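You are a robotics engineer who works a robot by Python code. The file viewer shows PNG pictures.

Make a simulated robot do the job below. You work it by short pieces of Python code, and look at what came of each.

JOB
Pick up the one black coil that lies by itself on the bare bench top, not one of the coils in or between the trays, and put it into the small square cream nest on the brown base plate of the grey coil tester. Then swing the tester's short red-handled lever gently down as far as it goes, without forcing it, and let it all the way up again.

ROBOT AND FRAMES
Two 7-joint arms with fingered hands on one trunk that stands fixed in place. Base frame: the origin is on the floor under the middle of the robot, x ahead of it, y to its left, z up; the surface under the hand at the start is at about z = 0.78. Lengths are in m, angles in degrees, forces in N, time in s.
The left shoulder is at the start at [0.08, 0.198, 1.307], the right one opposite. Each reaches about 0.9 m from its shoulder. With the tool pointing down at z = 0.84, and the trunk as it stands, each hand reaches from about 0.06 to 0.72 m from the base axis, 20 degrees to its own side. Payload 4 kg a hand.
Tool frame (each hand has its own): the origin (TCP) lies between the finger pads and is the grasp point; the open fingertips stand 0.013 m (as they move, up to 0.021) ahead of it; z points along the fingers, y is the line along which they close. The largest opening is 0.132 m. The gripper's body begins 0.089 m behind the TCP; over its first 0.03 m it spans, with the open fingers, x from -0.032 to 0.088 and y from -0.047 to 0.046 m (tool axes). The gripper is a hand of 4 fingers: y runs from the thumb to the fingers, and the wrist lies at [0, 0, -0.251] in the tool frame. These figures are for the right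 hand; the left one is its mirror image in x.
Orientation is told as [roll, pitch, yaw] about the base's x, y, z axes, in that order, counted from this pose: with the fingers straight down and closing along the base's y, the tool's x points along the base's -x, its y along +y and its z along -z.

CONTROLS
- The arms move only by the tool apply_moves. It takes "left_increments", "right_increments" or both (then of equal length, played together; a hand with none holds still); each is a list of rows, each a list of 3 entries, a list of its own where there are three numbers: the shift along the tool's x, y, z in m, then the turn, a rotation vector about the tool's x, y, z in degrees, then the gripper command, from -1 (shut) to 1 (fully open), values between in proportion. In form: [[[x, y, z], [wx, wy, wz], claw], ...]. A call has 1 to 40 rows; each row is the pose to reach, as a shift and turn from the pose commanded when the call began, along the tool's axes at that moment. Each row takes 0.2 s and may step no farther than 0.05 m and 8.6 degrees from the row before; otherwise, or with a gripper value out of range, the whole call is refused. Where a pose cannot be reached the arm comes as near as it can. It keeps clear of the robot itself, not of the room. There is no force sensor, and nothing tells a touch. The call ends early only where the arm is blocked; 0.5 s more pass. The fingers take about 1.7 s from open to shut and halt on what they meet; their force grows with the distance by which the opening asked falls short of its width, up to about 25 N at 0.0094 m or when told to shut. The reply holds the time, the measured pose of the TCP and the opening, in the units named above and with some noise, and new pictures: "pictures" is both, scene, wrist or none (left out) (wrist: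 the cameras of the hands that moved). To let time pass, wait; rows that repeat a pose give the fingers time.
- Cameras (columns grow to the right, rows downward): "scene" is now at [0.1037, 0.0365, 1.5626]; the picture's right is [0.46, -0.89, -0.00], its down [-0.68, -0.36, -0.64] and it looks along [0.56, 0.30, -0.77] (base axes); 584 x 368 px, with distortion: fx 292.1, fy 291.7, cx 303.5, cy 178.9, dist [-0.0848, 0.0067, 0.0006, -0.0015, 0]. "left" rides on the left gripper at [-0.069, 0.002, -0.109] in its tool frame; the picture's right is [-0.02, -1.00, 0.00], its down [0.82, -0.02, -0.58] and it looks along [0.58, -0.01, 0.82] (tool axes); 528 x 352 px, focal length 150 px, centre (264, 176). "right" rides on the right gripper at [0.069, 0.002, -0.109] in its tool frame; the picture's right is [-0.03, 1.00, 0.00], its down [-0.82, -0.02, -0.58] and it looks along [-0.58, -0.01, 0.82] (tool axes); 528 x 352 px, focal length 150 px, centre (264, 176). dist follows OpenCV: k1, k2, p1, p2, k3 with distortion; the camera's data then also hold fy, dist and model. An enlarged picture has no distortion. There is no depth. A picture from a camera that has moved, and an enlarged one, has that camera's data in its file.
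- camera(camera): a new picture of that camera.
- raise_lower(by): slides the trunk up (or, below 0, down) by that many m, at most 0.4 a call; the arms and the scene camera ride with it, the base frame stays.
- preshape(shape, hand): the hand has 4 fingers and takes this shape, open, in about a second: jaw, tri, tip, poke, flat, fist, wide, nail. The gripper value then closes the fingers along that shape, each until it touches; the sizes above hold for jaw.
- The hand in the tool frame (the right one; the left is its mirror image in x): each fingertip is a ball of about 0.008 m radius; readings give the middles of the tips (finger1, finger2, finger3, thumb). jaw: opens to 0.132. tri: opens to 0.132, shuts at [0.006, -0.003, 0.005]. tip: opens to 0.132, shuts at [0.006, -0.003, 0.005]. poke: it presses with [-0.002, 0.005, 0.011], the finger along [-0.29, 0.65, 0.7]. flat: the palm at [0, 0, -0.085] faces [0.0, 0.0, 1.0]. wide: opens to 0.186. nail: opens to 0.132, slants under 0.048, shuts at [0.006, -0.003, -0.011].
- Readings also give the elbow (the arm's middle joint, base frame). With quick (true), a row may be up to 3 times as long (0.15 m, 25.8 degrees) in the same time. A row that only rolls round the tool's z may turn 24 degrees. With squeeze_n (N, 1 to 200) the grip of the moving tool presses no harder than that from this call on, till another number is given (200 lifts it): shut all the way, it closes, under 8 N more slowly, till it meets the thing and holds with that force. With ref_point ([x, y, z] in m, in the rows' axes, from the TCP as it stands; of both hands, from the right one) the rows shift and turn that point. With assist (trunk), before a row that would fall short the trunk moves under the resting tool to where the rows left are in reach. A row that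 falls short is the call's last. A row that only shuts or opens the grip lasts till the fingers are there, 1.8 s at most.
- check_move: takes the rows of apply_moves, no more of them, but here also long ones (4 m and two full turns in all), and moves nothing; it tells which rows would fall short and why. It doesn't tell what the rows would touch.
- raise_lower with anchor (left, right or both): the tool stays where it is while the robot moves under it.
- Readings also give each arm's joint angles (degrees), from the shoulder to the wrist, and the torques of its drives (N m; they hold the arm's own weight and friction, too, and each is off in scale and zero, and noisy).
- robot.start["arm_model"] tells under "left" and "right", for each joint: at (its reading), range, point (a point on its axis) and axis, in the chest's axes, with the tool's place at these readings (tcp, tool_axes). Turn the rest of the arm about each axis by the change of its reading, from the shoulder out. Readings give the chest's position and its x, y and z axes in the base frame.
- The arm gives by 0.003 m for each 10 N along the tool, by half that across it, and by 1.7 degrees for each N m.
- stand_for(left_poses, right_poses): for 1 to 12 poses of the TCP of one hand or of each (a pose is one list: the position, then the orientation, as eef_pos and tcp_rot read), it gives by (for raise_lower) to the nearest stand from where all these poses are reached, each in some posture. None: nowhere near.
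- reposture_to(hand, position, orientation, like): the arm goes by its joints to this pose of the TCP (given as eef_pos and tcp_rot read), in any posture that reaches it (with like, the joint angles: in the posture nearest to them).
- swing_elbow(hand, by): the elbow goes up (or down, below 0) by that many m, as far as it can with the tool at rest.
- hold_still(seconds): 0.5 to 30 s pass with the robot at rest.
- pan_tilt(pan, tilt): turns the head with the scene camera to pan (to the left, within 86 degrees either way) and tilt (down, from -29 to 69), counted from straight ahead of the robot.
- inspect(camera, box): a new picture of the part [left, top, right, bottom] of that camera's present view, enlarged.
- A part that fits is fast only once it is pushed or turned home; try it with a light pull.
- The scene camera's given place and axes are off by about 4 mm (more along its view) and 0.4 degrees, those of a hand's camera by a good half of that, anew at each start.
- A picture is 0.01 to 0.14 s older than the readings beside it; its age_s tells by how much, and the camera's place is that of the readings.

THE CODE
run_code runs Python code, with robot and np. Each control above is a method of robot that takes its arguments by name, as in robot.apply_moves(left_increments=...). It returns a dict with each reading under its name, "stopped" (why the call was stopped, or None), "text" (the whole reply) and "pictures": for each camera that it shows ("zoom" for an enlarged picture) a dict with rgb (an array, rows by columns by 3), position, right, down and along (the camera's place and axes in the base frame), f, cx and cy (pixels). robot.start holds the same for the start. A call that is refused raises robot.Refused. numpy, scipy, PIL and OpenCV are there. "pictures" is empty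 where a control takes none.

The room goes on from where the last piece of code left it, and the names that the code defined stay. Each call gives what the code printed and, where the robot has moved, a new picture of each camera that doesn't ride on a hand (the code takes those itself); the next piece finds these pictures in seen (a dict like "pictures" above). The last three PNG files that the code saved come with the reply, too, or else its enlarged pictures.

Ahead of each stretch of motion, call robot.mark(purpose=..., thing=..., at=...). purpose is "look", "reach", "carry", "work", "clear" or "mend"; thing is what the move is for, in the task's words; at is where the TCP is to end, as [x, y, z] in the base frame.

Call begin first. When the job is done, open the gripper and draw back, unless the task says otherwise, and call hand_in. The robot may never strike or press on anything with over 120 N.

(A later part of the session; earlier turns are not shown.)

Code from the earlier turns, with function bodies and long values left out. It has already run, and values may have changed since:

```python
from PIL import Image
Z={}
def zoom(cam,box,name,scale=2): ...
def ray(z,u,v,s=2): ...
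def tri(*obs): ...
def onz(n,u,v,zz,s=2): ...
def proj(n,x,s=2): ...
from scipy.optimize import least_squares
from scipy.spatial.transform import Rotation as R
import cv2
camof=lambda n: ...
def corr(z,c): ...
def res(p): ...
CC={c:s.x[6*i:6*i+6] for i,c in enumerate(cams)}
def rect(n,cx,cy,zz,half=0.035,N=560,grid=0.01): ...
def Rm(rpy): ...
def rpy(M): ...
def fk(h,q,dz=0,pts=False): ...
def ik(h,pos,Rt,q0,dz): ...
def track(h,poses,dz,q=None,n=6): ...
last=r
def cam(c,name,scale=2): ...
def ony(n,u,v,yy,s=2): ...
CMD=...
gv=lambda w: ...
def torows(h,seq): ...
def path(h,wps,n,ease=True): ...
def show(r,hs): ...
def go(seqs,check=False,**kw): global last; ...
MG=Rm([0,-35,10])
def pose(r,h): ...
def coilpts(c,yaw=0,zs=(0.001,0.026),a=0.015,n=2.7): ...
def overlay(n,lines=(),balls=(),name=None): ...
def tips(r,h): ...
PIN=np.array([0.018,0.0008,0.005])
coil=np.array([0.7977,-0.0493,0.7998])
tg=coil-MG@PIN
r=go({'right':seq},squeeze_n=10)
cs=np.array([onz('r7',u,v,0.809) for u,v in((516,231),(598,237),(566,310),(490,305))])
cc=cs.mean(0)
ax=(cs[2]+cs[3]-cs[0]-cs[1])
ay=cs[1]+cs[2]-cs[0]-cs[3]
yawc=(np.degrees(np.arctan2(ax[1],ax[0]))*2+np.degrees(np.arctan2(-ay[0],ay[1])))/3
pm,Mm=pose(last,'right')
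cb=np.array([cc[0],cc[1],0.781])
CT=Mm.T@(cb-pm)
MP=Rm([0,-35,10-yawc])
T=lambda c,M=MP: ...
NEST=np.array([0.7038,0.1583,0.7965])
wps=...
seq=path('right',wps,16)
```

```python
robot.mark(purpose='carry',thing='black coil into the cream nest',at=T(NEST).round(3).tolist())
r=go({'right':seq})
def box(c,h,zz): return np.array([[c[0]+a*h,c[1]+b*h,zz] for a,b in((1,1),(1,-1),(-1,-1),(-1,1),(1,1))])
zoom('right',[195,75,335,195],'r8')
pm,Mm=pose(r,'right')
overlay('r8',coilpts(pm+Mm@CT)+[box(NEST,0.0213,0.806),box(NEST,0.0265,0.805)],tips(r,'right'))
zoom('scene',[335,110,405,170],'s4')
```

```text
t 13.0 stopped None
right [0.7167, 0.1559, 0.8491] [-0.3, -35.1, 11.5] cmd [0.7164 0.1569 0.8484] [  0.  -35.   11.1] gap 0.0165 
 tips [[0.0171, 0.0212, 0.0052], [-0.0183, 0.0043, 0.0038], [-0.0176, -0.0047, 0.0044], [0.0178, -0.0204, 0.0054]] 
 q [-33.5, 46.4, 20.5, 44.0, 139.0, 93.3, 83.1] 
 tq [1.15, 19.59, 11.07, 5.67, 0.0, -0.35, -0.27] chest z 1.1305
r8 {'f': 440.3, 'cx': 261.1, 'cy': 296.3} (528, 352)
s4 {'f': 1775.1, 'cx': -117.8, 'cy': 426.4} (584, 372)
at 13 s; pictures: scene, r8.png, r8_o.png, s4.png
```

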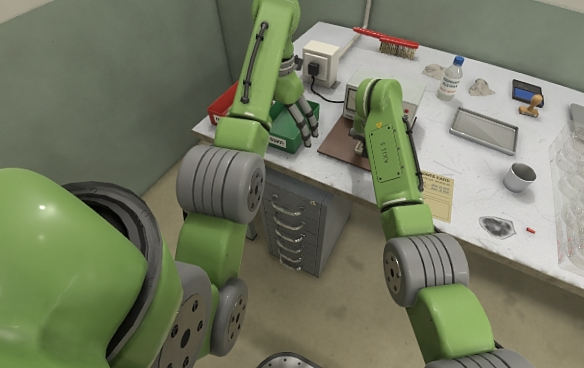

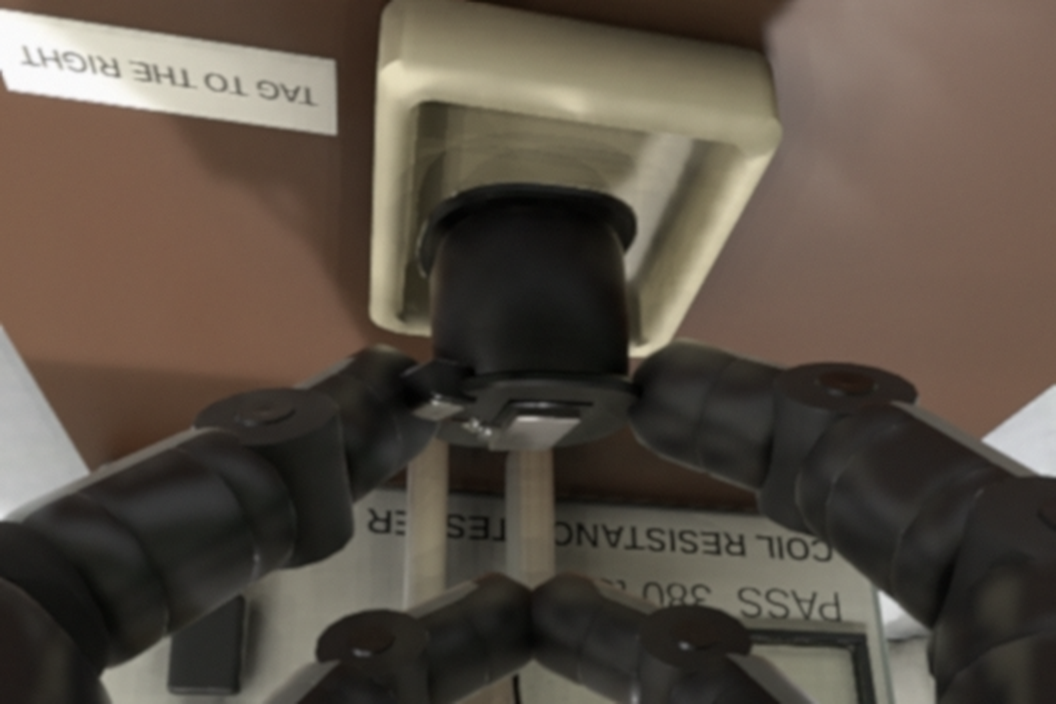

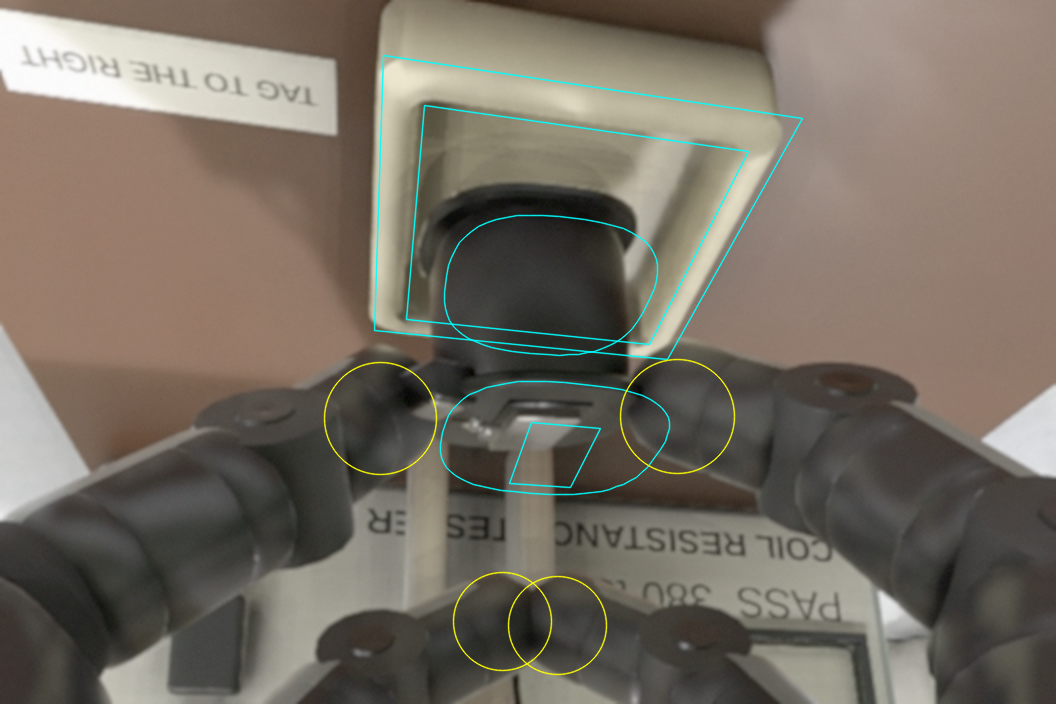

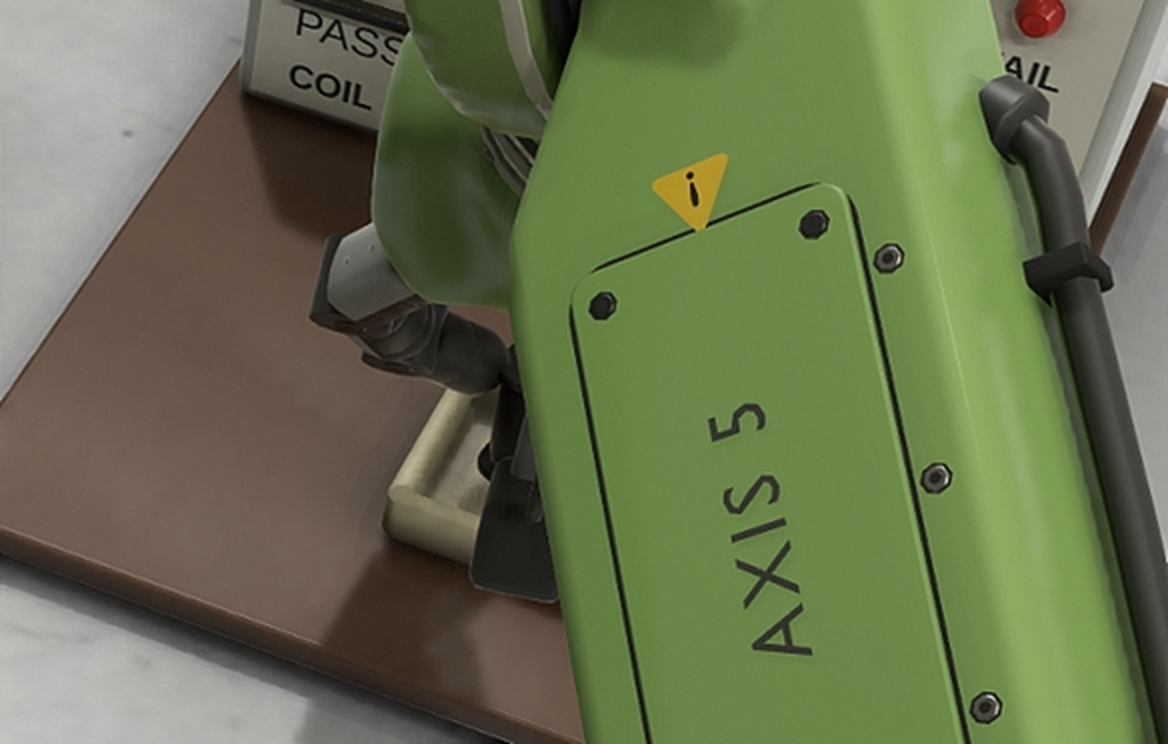

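```python
zoom('right',[228,122,300,176],'r9')
im=np.array(Image.open('r9.png'));Image.fromarray((255*(im/255.)**0.5).astype('u1')).save('r9b.png')
```

```text
r9 {'f': 978.5, 'cx': 264.0, 'cy': 352.0} (528, 352)
at 13 s; pictures: r9.png, r9b.png
```

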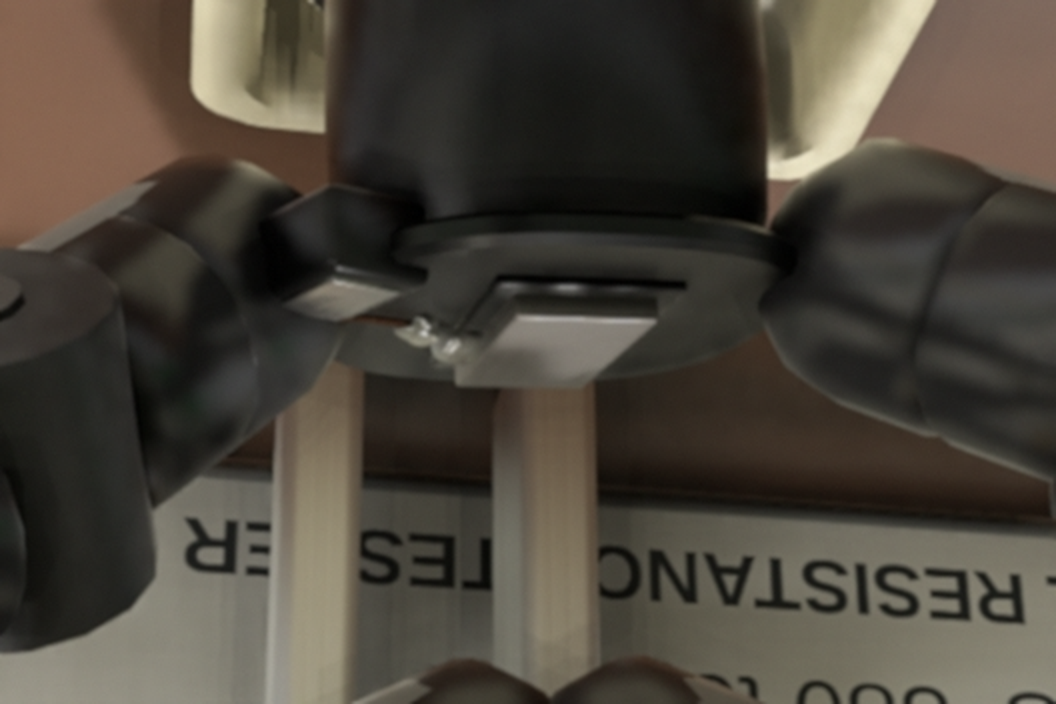

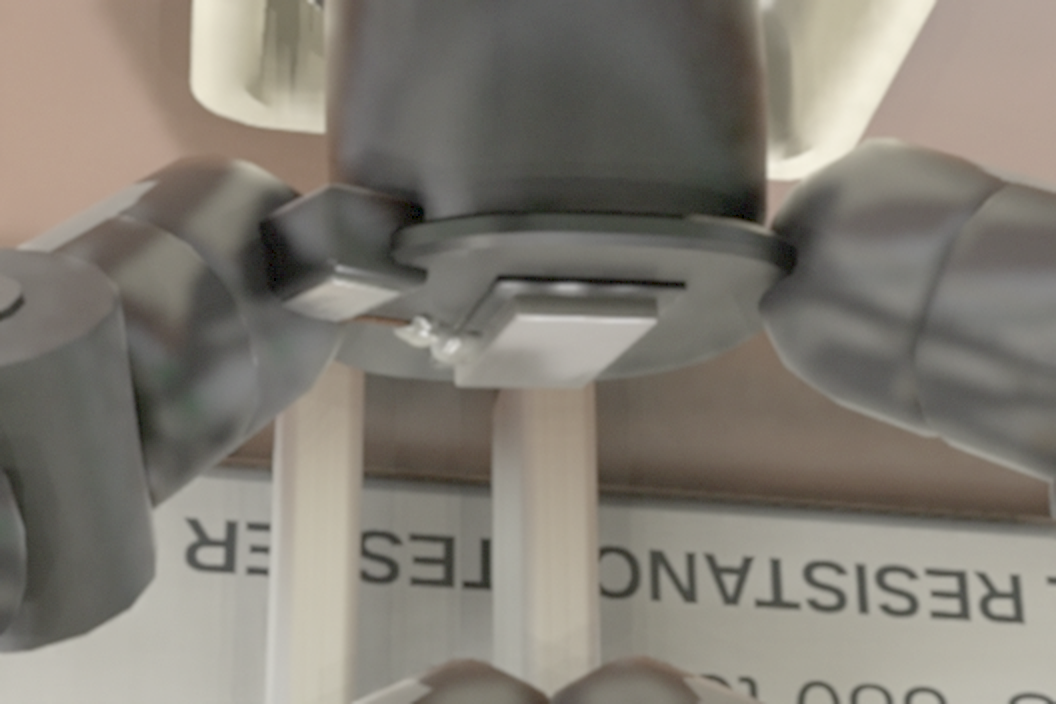

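```python
def flange(z,a=0.0150,b=0.0146,n=2.7):
    t=np.linspace(0,2*np.pi,400);return np.c_[a*np.sign(np.cos(t))*np.abs(np.cos(t))**(2/n),b*np.sign(np.sin(t))*np.abs(np.sin(t))**(2/n),np.full(400,z)]
def projN(n,X):
    z=Z[n];q=X-z['position'];w=q@z['along'];return 2*np.c_[z['cx']+z['f']*(q@z['right'])/w,z['cy']+z['f']*(q@z['down'])/w]
KP=np.array([[-.0086,-.0045,.028],[-.0086,.0045,.028],[.0086,.0045,.028],[.0086,-.0045,.028],[-.008,-.0149,.0275]])
def fitcoil(n,uv,n2,ext,x0):
    def f(x):
        Rc=R.from_euler('xyz',x[3:],degrees=True).as_matrix()
        r=list((projN(n,x[:3]+KP@Rc.T)-uv).ravel()/2)
        F=projN(n2,x[:3]+np.vstack([flange(0.0),flange(0.0015)])@Rc.T)
        r+=[F[:,1].min()-ext[0],F[:,0].min()-ext[1],F[:,0].max()-ext[2]]
        return r
    s=least_squares(f,x0,x_scale=[.001]*3+[1]*3);return s.x,np.round(s.fun,1)
x,fr=fitcoil('r9',np.array([(517,314),(657,318),(582,387),(456,386),(340,298)]),'r8',(184,419,636),np.r_[0.70,0.156,0.814,0,10,0])
print(x.round(4),fr)
Rc=R.from_euler('xyz',x[3:],degrees=True).as_matrix()
overlay('r8',[x[:3]+flange(z)@Rc.T for z in(0,0.026)]+[x[:3]+KP[[0,1,2,3,0]]@Rc.T])
print('nest inner',[onz('r8',u,v,0.8055) for u,v in((416,101),(742,147),(637,345),(400,320))])
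print('tips',np.round(tips(last,'right'),4))
print('tips in coil frame',(np.array(tips(last,'right'))-x[:3])@Rc)
```

```text
[ 0.6996  0.1528  0.8099 -5.4387 14.1657 -4.849 ] [-0.5 -0.9  2.6 -0.3  0.1  0.3 -1.5 -0.8 -1.2  1.3  0.3  1.5 -1. ]
nest inner [array([0.6824, 0.136 , 0.8055]), array([0.6824, 0.1788, 0.8055]), array([0.7264, 0.1779, 0.8055]), array([0.7261, 0.136 , 0.8055])]
tips [[0.7018 0.1745 0.8349]
 [0.7327 0.1635 0.8565]
 [0.7342 0.1546 0.8556]
 [0.7095 0.1336 0.8345]]
tips in coil frame [[-0.00575826  0.01939296  0.02627188]
 [ 0.01972268  0.00841417  0.05403729]
 [ 0.02215199 -0.00023188  0.05294441]
 [ 0.00514822 -0.02073204  0.02481497]]
at 13 s; pictures: r8_o.png
```

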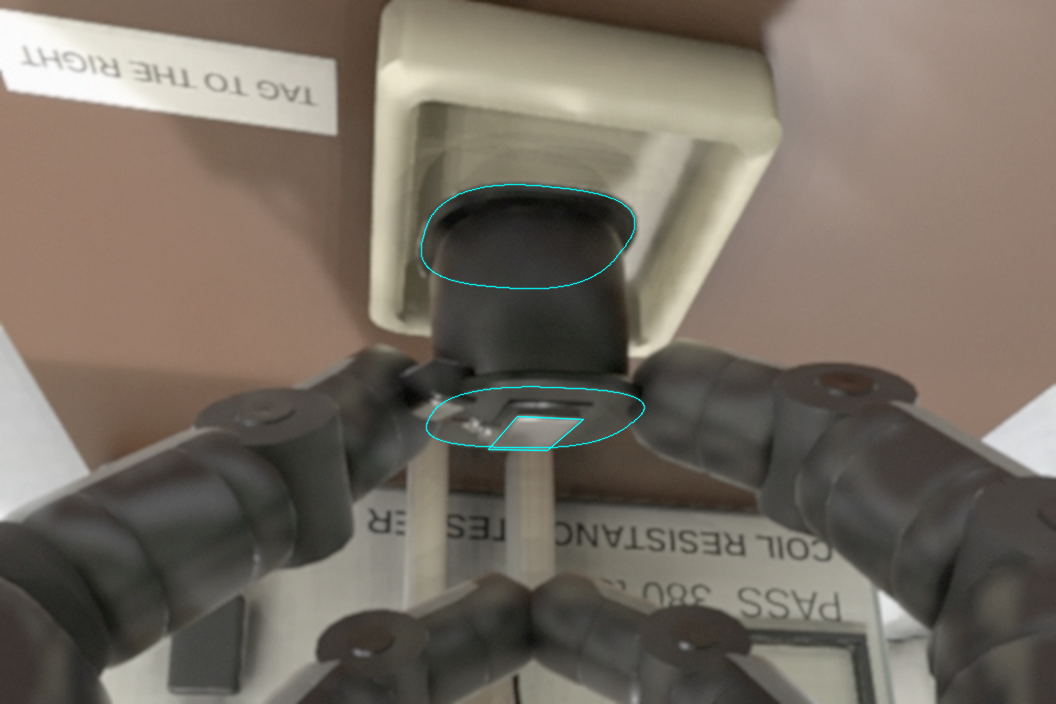

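```python
pm,Mm=pose(last,'right');pc,Mc,_=CMD['right']
# coil pose relative to the commanded hand pose
CT=Mc.T@(x[:3]-pc);CR=Mc.T@Rc
MP2=CR.T;print(rpy(MP2))
NEST=np.array([0.7041,0.1572,0.7965])
Mh=R.from_rotvec(0.75*R.from_matrix(MP2@Mc.T).as_rotvec()).as_matrix()@Mc
wps=[(T([0.7035,0.1568,0.8085],Mh),Mh,-1),(T([0.7041,0.1572,0.8025],MP2),MP2,-1),(T(NEST,MP2),MP2,-1)]
seq=path('right',wps,7)
for p,M,g in seq: print((p+M@CT).round(4),rpy(M).round(1),'cam low',round((p+M@np.array([0.088,-0.02,-0.089]))[2],3))
go({'right':seq},check=True)
```

```text
[  2.17017131 -50.071056    13.76711013]
[0.7002 0.1535 0.8099] [  0.2 -36.5  11.3] cam low 0.868
[0.7012 0.1546 0.8097] [  0.6 -38.8  11.8] cam low 0.863
[0.7022 0.1556 0.8093] [  1.  -41.7  12.3] cam low 0.857
[0.7031 0.1565 0.8088] [  1.4 -44.7  12.8] cam low 0.851
[0.7038 0.157  0.8075] [  1.9 -47.8  13.4] cam low 0.843
[0.7041 0.1572 0.8029] [  2.2 -50.1  13.8] cam low 0.834
[0.7041 0.1572 0.7965] [  2.2 -50.1  13.8] cam low 0.827
every row is in reach
right fingertips at the last pose, as now bent (base frame): [[0.696, 0.177, 0.822], [0.722, 0.167, 0.85], [0.724, 0.157, 0.85], [0.707, 0.138, 0.821]]
at 13 s; pictures: scene
```

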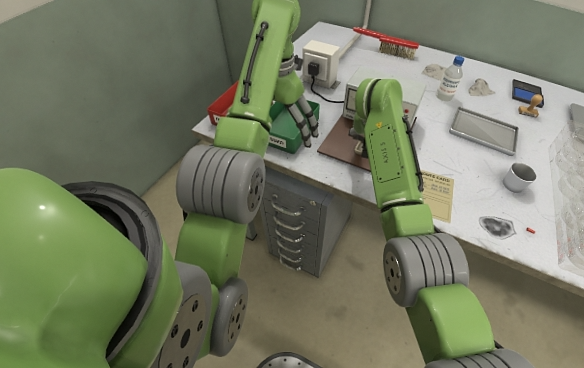

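```python
robot.mark(purpose='carry',thing='black coil into the cream nest',at=seq[-1][0].round(3).tolist())
r=go({'right':seq})
zoom('right',[195,85,335,195],'r10')
overlay('r10',coilpts(NEST)+[box(NEST,0.0213,0.8055)],tips(r,'right'))
zoom('scene',[335,110,405,170],'s5')
```

```text
t 14.6 stopped None
right [0.7094, 0.1575, 0.8389] [1.9, -50.2, 14.0] cmd [0.7106 0.1588 0.8381] [  2.2 -50.1  13.8] gap 0.0165 
 tips [[0.0171, 0.0212, 0.0052], [-0.0183, 0.0043, 0.0038], [-0.0176, -0.0047, 0.0044], [0.0178, -0.0204, 0.0054]] 
 q [-34.1, 30.0, 22.9, 60.6, 143.4, 77.2, 87.6] 
 tq [1.95, 17.39, 10.95, 4.7, -0.02, -0.71, -0.16] chest z 1.1305
r10 {'f': 480.3, 'cx': 260.8, 'cy': 291.2} (528, 352)
s5 {'f': 1775.1, 'cx': -117.8, 'cy': 426.4} (584, 372)
at 15 s; pictures: scene, r10.png, r10_o.png, s5.png
```

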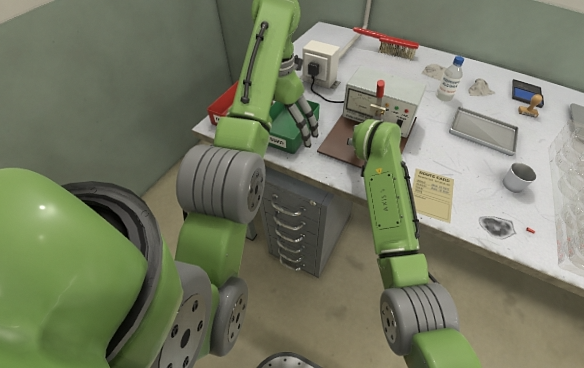

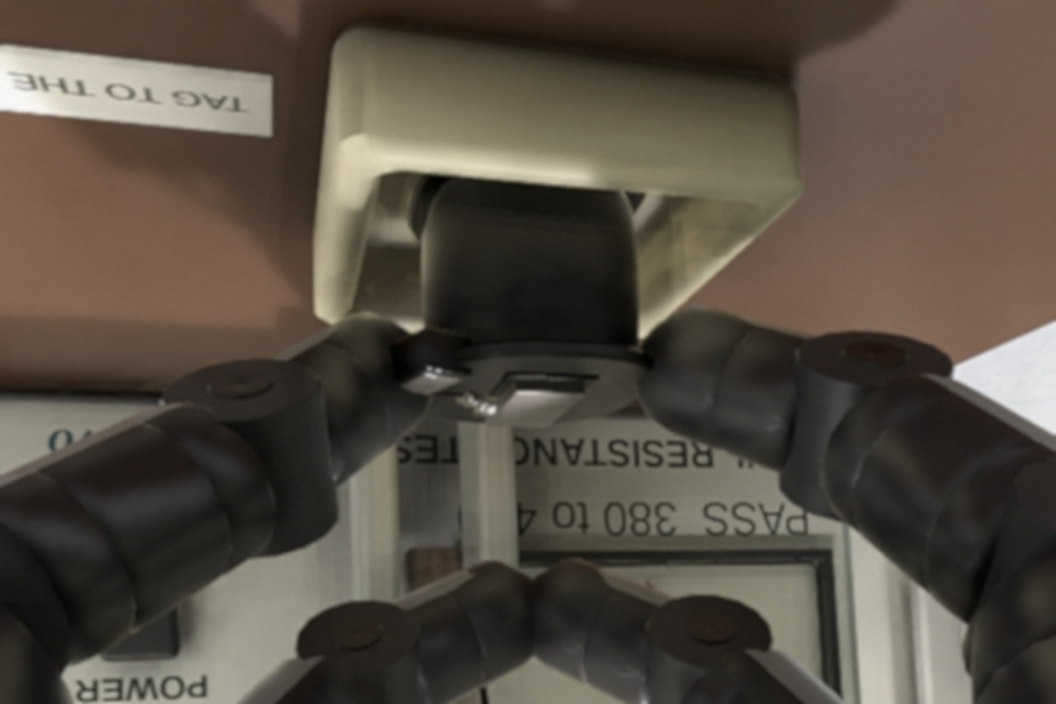

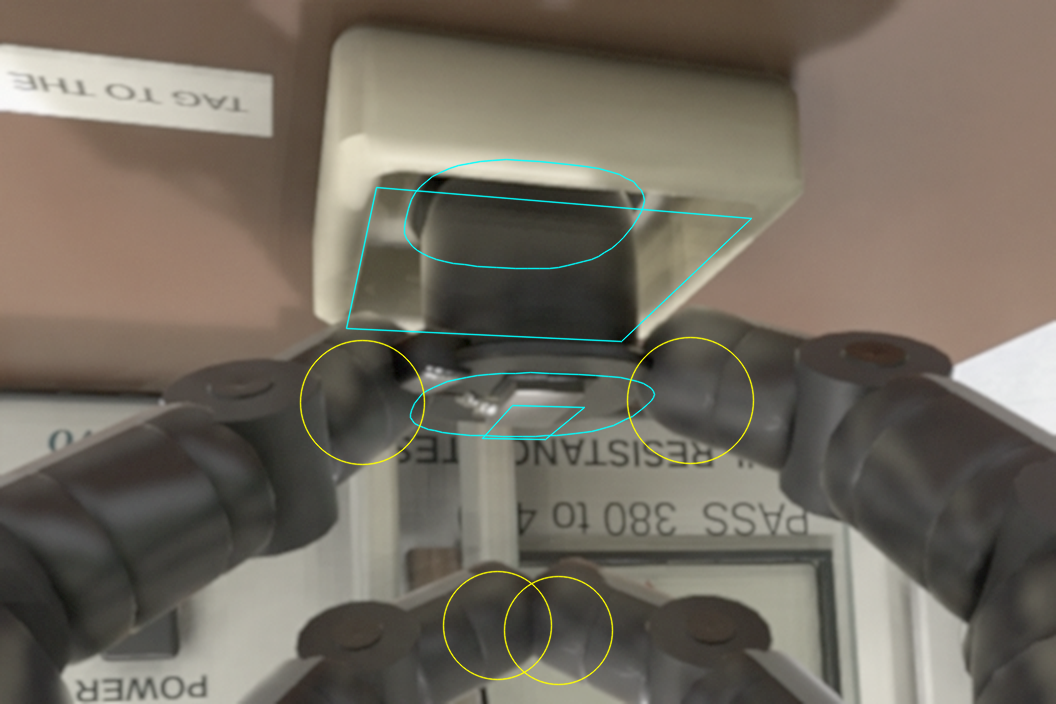

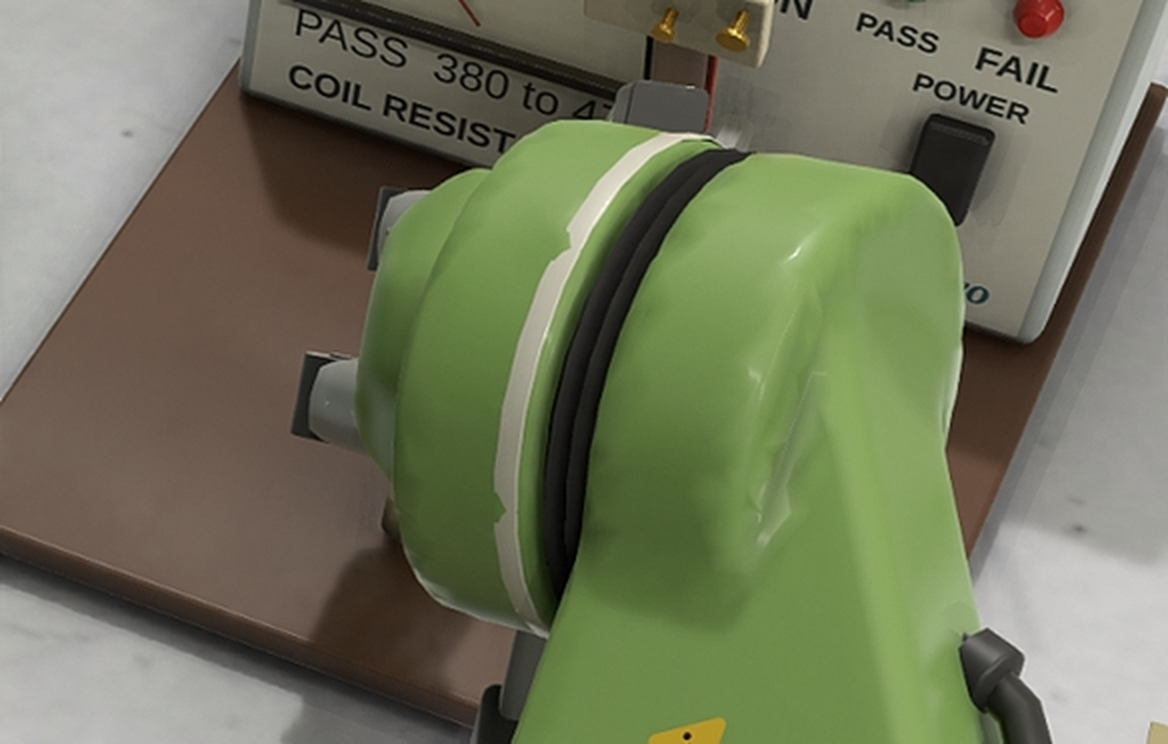

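```python
pc,Mc,_=CMD['right']
MR=Rm([0,-48,20]);rest=np.array([0.625,-0.07,0.925])
CMD['right'][2]=gv(0.052)
s0=[(pc,Mc,gv(0.052))]
s1=path('right',[(pc-Mc[:,2]*0.05,Mc,gv(0.052)),(np.array([0.645,0.09,0.90]),Mc,gv(0.075)),(rest,MR,1.0)],11)
seq=s0+s1
for p,M,g in seq: print(p.round(3),round(g,2))
go({'right':seq},check=True)
q=track('right',[list(pc)+list(rpy(Mc)),list(rest)+[0,-48,20]],-0.177,np.array(last['right_joint angles']))
```

```text
[0.711 0.159 0.838] -0.21
[0.699 0.158 0.848] -0.21
[0.683 0.152 0.862] -0.21
[0.668 0.142 0.876] -0.15
[0.654 0.117 0.891] -0.0
[0.644 0.086 0.901] 0.16
[0.638 0.056 0.909] 0.34
[0.632 0.025 0.915] 0.51
[ 0.629 -0.005  0.92 ] 0.67
[ 0.626 -0.032  0.923] 0.81
[ 0.625 -0.054  0.925] 0.92
[ 0.625 -0.07   0.925] 1.0
every row is in reach
right fingertips at the last pose, as now bent (base frame): [[0.609, -0.053, 0.909], [0.636, -0.06, 0.936], [0.639, -0.07, 0.936], [0.623, -0.092, 0.909]]
   [np.float64(0.7106273592041757), np.float64(0.15879365101958723), np.float64(0.8381263133944151), np.float64(2.1701713134237144), np.float64(-50.071055999910605), np.float64(13.767110134255534)] [-34.  31.  22.  59. 144.  76.  88.] 0.0 elbow [ 0.28 -0.06  0.91]
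   [np.float64(0.625), np.float64(-0.07), np.float64(0.925), 0, -48, 20] [-10.   1.  49.  91. 150. 114.  46.] 0.0 elbow [ 0.23 -0.17  0.88]
at 15 s; pictures: scene
```

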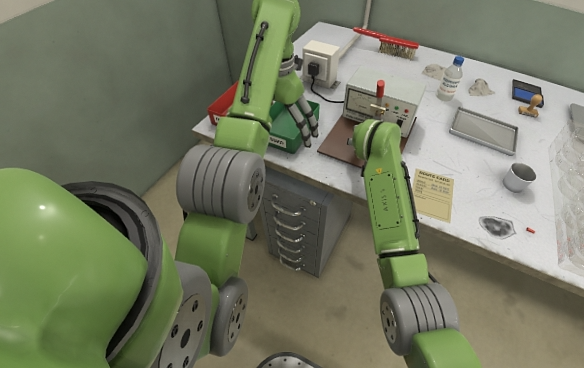

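```python
robot.mark(purpose='clear',thing='black coil in the nest',at=rest.tolist())
r=go({'right':seq})
cam('right','rC')
zoom('scene',[345,130,390,168],'s6');Z['s6']=corr(Z['s6'],CC['scene'])
u=proj('rC',[0.704,0.158,0.81],1);print(u)
zoom('right',[int(u[0]-33),int(u[1]-22),int(u[0]+33),int(u[1]+22)],'r11')
overlay('s6',coilpts(NEST)+[box(NEST,0.0213,0.8055)])
```

```text
t 18.5 stopped None
right [0.6247, -0.0686, 0.9255] [0.4, -48.3, 19.6] cmd [ 0.625 -0.07   0.925] [  0. -48.  20.] gap 0.1225 
 tips [[0.0178, 0.0723, 0.005], [-0.0182, 0.073, 0.0051], [-0.018, -0.073, 0.0056], [0.0175, -0.0718, 0.0047]] 
 q [-9.7, -0.3, 48.6, 92.1, 150.7, 112.9, 46.6] 
 tq [1.18, 11.1, 8.95, 2.94, 0.42, -0.35, -0.25] chest z 1.1349
s6 {'f': 2821.4, 'cx': -332.0, 'cy': 478.1} (584, 372)
[361.09402197 119.79727941]
r11 {'f': 1200.8, 'cx': -512.0, 'cy': 632.0} (528, 352)
at 19 s; pictures: scene, s6.png, r11.png, s6_o.png
```

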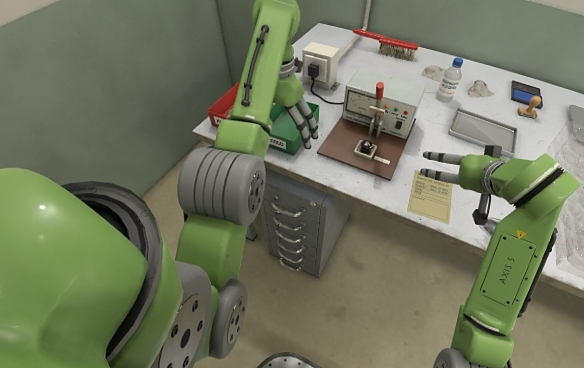

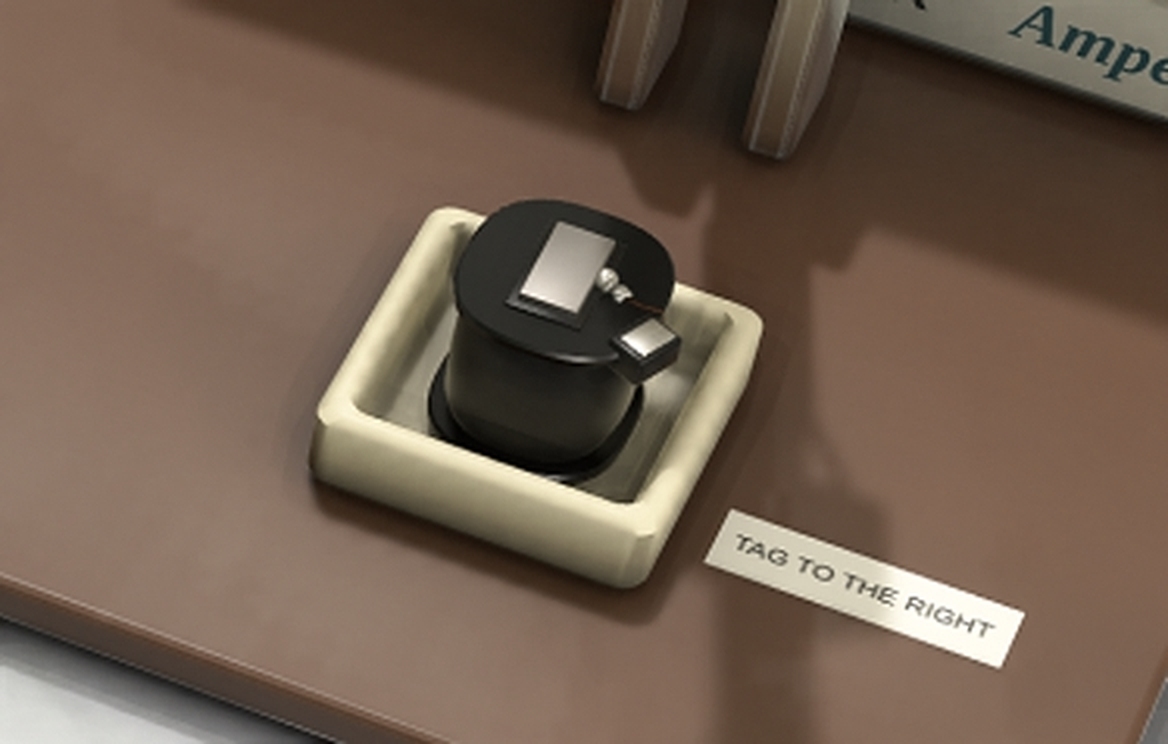

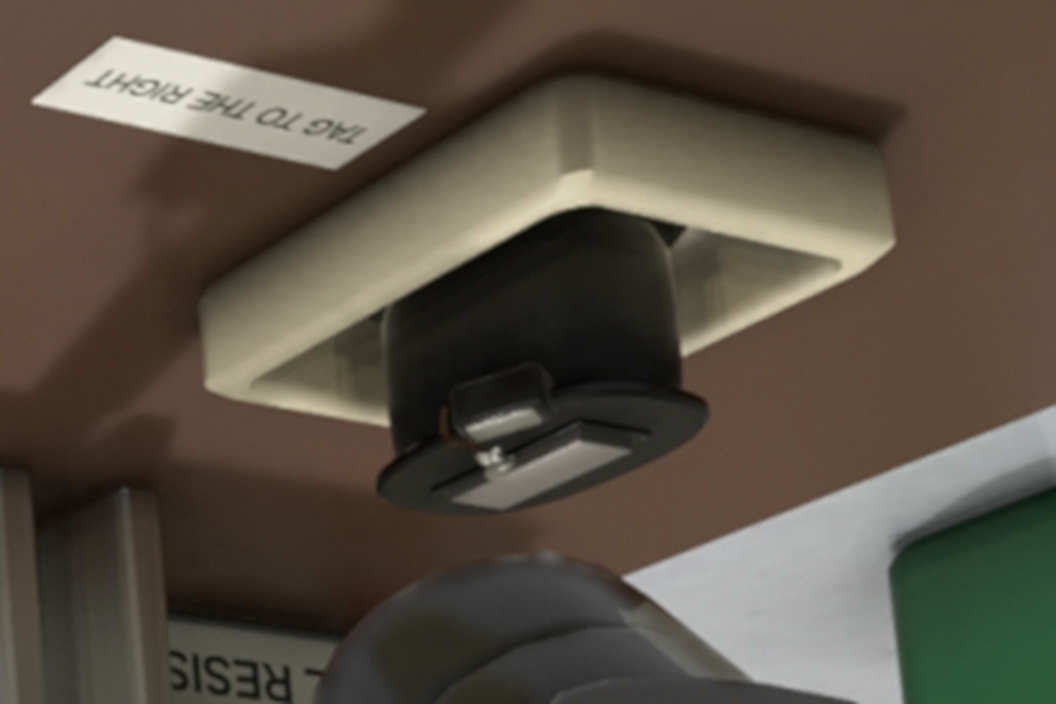

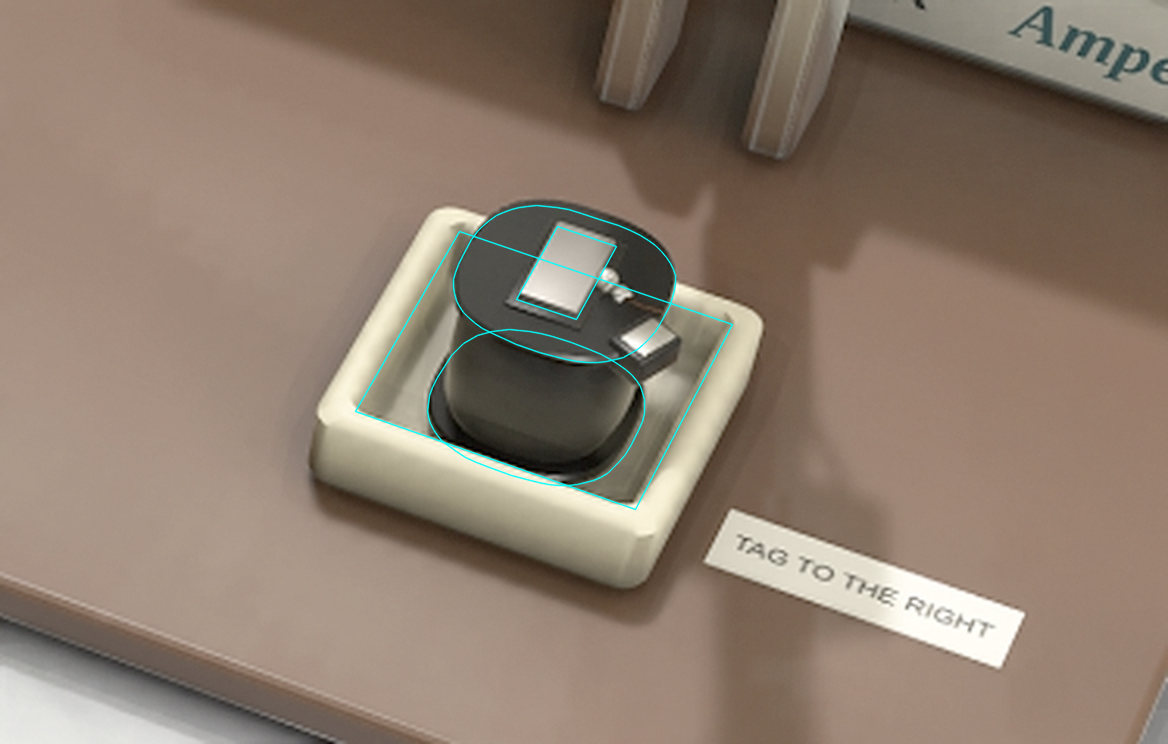

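```python
zoom('scene',[345,75,415,170],'s7');Z['s7']=corr(Z['s7'],CC['scene'])
PV=np.array([0.785,0.1570,0.840]);A0=64.7;RHO=0.168
e=lambda a:np.array([-np.cos(np.radians(a)),0,np.sin(np.radians(a))]);nn=lambda a:np.array([np.sin(np.radians(a)),0,np.cos(np.radians(a))])
th=lambda a:78+(33-78)*a/A0
def lp(a,off=0.0,rho=None):
    M=Rm([0,-th(a),0]);return PV+(rho or RHO)*e(a)+off*nn(a)-0.005*M[:,2],M
g0,M0=lp(A0);preL=g0+e(A0)*0.05
print(g0,preL)
GO=gv(0.045)
Mv=Rm([0,-24,0])
seqL=path('left',[(np.array([0.605,0.225,1.025]),Mv,gv(0.075)),(preL,M0,GO)],10)
for p,M,g in seqL: print(p.round(3),rpy(M).round(0),round(g,2))
arc=[lp(a)+(-0.9,) for a in np.linspace(A0,-3,15)]
go({'left':seqL+arc},check=True)
q=track('left',[[round(v,3) for v in list(map(float,p))+list(map(float,rpy(M)))] for p,M,g in [seqL[4],seqL[-1]]+arc[::2]],-0.175,np.array(last['left_joint angles']))
```

```text
s7 {'f': 1111.2, 'cx': -5.2, 'cy': 406.1} (584, 372)
[0.71048068 0.157      0.99607922] [0.68911279 0.157      1.04128335]
[0.549 0.317 0.943] [ 0. -3. -0.] 0.92
[0.555 0.302 0.962] [ 0. -7. -0.] 0.79
[0.565 0.282 0.983] [  0. -12.  -0.] 0.63
[0.578 0.261 1.003] [  0. -17.  -0.] 0.45
[0.594 0.239 1.019] [  0. -22.  -0.] 0.26
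[0.612 0.217 1.028] [ -0. -25.   0.] 0.08
[0.634 0.197 1.034] [ -0. -28.   0.] -0.05
[0.656 0.179 1.039] [ -0. -31.   0.] -0.16
[0.676 0.166 1.041] [ -0. -32.   0.] -0.26
[0.689 0.157 1.041] [  0. -33.  -0.] -0.32
left hand would fall short: row 1, 2, 3, 4 (row 1: joint 3, 6 at its end (1 is at the shoulder); short by 0.005 m and 1.0 degrees; another posture of the arm reaches the last pose; with assist the robot looks for a place from which the rows are in reach)
left fingertips at the last pose, as now bent (base frame): [[0.618, 0.23, 0.85], [0.612, 0.23, 0.815], [0.612, 0.082, 0.814], [0.618, 0.082, 0.85]]
   [0.594, 0.239, 1.019, 0.001, -21.583, -0.003] [   6.   14.   93.   31.   70. -157.  154.] 0.0 elbow [0.27 0.22 1.05]
   [0.689, 0.157, 1.041, 0.0, -33.0, -0.0] [  -5.   31.   66.   43.   48. -135.  144.] 0.0 elbow [0.33 0.18 1.04]
   [0.71, 0.157, 0.996, 0.0, -33.0, 0.0] [  -5.   30.   59.   46.   42. -127.  138.] 0.0 elbow [0.33 0.18 1.02]
   [0.686, 0.157, 0.982, 0.0, -39.727, 0.0] [  -5.   16.   63.   60.   39. -122.  136.] 0.0 elbow [0.3  0.18 0.97]
   [0.663, 0.157, 0.963, 0.0, -46.453, 0.0] [  -6.    3.   62.   74.   33. -114.  131.] 0.0 elbow [0.26 0.18 0.93]
   [0.645, 0.157, 0.941, 0.0, -53.18, 0.0] [  -6.   -7.   58.   86.   27. -102.  126.] 0.0 elbow [0.21 0.18 0.89]
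   [0.63, 0.157, 0.916, 0.0, -59.907, 0.0] [ -7. -15.  52.  96.  19. -88. 121.] 0.0 elbow [0.17 0.19 0.86]
   [0.619, 0.157, 0.889, 0.0, -66.633, 0.0] [ -7. -20.  45. 102.  12. -71. 116.] 0.0 elbow [0.12 0.19 0.84]
   [0.613, 0.157, 0.861, 0.0, -73.36, 0.0] [ -8. -24.  37. 104.   3. -52. 114.] 0.0 elbow [0.09 0.2  0.82]
   [0.612, 0.157, 0.832, 0.0, -80.087, 0.0] [ -8. -24.  30. 102.  -8. -34. 115.] 0.0 elbow [0.07 0.2  0.82]
at 19 s; pictures: scene, s7.png
```

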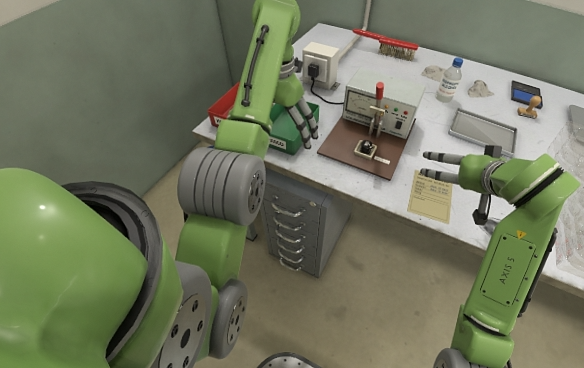

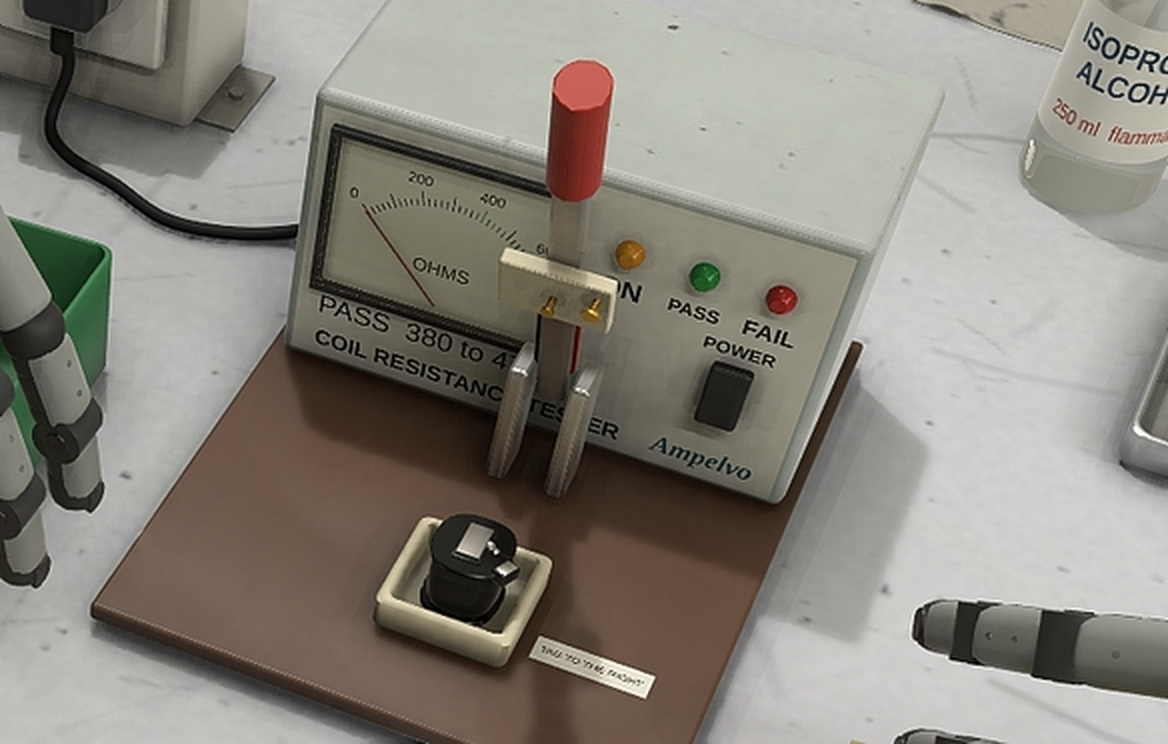

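```python
seqL=path('left',[(np.array([0.603,0.297,0.958]),Rm([0,-16,0]),gv(0.10)),(np.array([0.640,0.220,1.025]),Rm([0,-29,0]),gv(0.062)),(preL,M0,GO)],10)
for p,M,g in seqL: print(p.round(3),rpy(M).round(0),round(g,2))
go({'left':seqL+arc},check=True)
```

```text
[0.561 0.322 0.935] [ 0. -4. -0.] 0.9
[0.581 0.313 0.943] [ 0. -9. -0.] 0.74
[0.6   0.3   0.955] [  0. -15.  -0.] 0.55
[0.614 0.281 0.974] [ -0. -20.   0.] 0.38
[0.624 0.257 0.998] [ -0. -24.   0.] 0.2
[0.634 0.231 1.019] [ -0. -28.   0.] 0.02
[0.648 0.208 1.03 ] [ -0. -30.   0.] -0.11
[0.664 0.186 1.037] [ -0. -32.   0.] -0.2
[0.679 0.169 1.04 ] [ -0. -33.   0.] -0.27
[0.689 0.157 1.041] [  0. -33.  -0.] -0.32
every row is in reach
left fingertips at the last pose, as now bent (base frame): [[0.618, 0.23, 0.85], [0.612, 0.23, 0.815], [0.612, 0.082, 0.814], [0.618, 0.082, 0.85]]
at 19 s; pictures: scene
```

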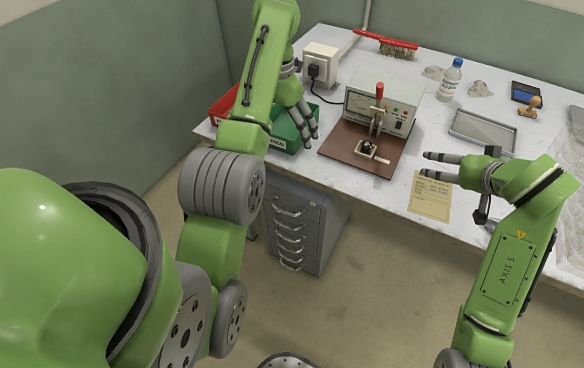

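```python
robot.mark(purpose='reach',thing='red-handled lever',at=g0.round(3).tolist())
r=go({'left':seqL})
def handle(a):
    t=np.linspace(0,2*np.pi,30)
    return [PV+rr*e(a)+0.0098*(np.outer(np.cos(t),nn(a))+np.outer(np.sin(t),[0,1,0])) for rr in(0.142,0.192)]+[np.array([PV,PV+0.192*e(a)])]
zoom('left',[190,100,340,210],'l2');overlay('l2',handle(A0),tips(r,'left'))
u=proj('rC',[0.70,0.157,1.0],1);print(u)
cam('right','rD');overlay('rD',handle(A0),tips(r,'left'))
```

```text
t 21.7 stopped None
left [0.6871, 0.1577, 1.043] [-0.2, -33.1, 0.3] cmd [0.6891 0.157  1.0413] [  0. -33.  -0.] gap 0.0451 
 tips [[-0.0176, 0.03, 0.0051], [0.0182, 0.0298, 0.0053], [0.0181, -0.0302, 0.0049], [-0.0177, -0.0295, 0.005]] 
 q [-4.9, 28.7, 73.4, 36.0, 45.8, -132.5, 142.2] 
 tq [-0.54, 15.09, 10.62, 7.31, 0.0, 0.31, 0.17] chest z 1.1299
l2 {'f': 480.3, 'cx': 260.8, 'cy': 243.2} (528, 352)
[373.18699887 221.06617657]
at 22 s; pictures: scene, l2_o.png, rD.png, rD_o.png
```

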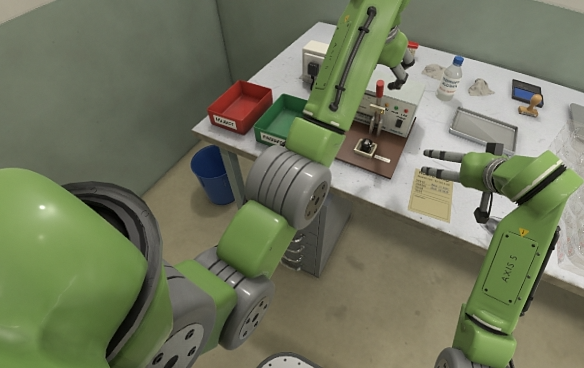

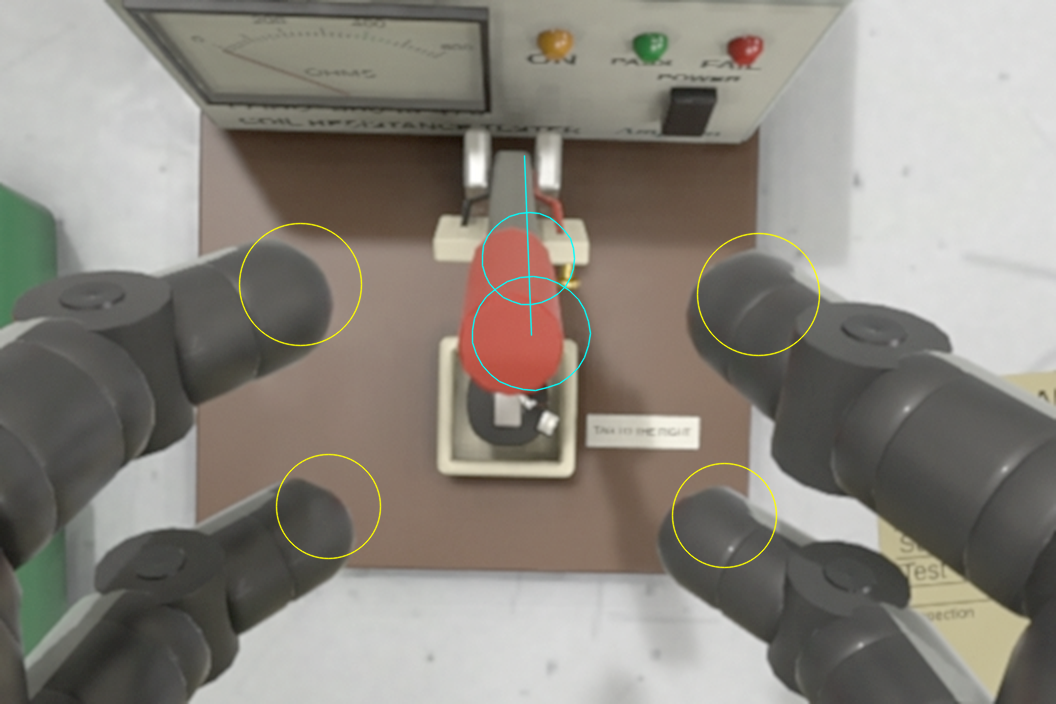

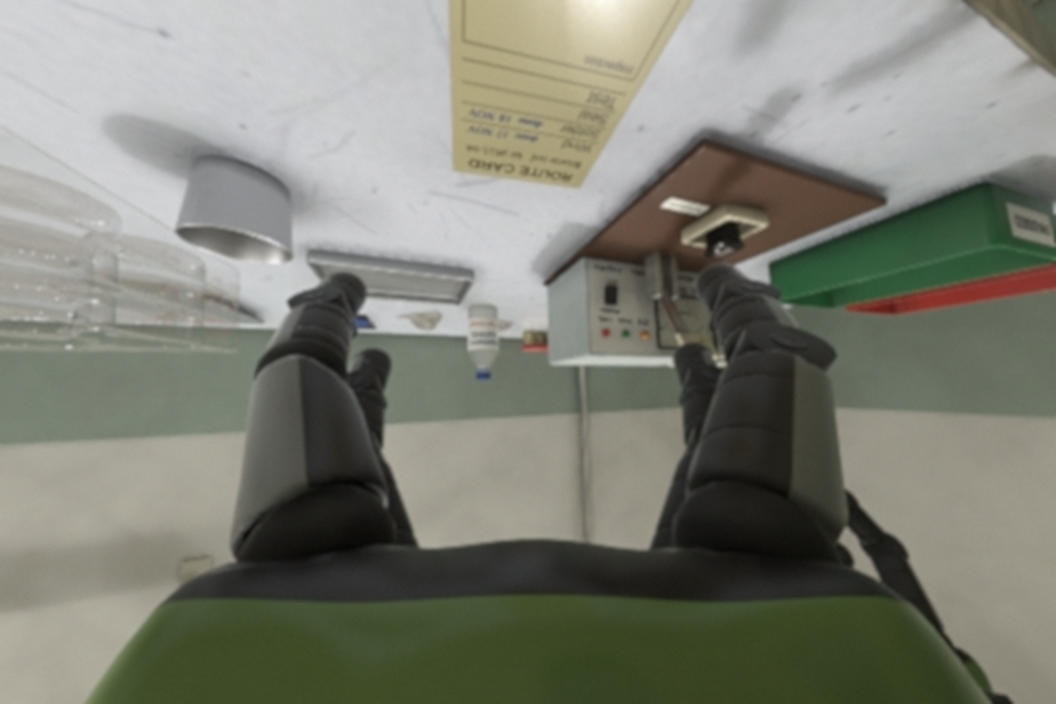

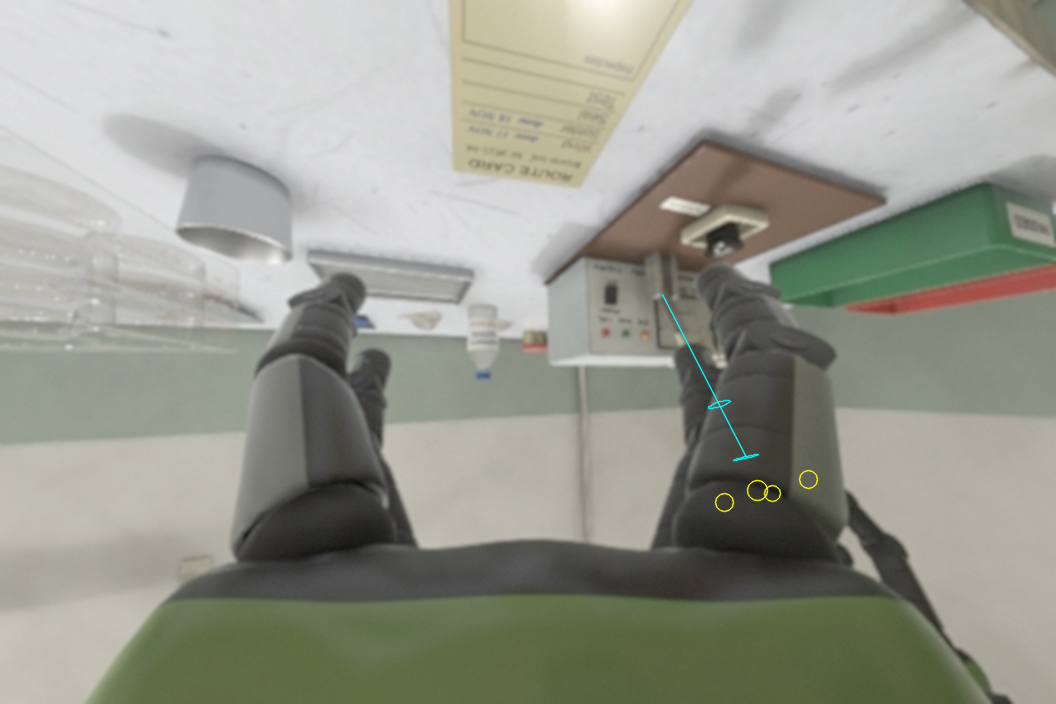

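```python
def avg(h,n=6):
    rs=[robot.camera(camera=h) for _ in range(n)]
    return np.mean([r[h+'_eef_pos'] for r in rs],0),np.mean([r[h+'_tcp_rot'] for r in rs],0),np.mean([r[h+'_joint torques'] for r in rs],0),np.std([r[h+'_eef_pos'] for r in rs],0),rs[-1]['t']
try:
    print(avg('left'))
except Exception as ex:
    print(ex, robot.camera(camera='left').keys())
```

```text
'left_eef_pos' dict_keys(['stopped', 'text', 'taken', 'pictures'])
at 22 s; pictures: none, as the robot has not moved
```

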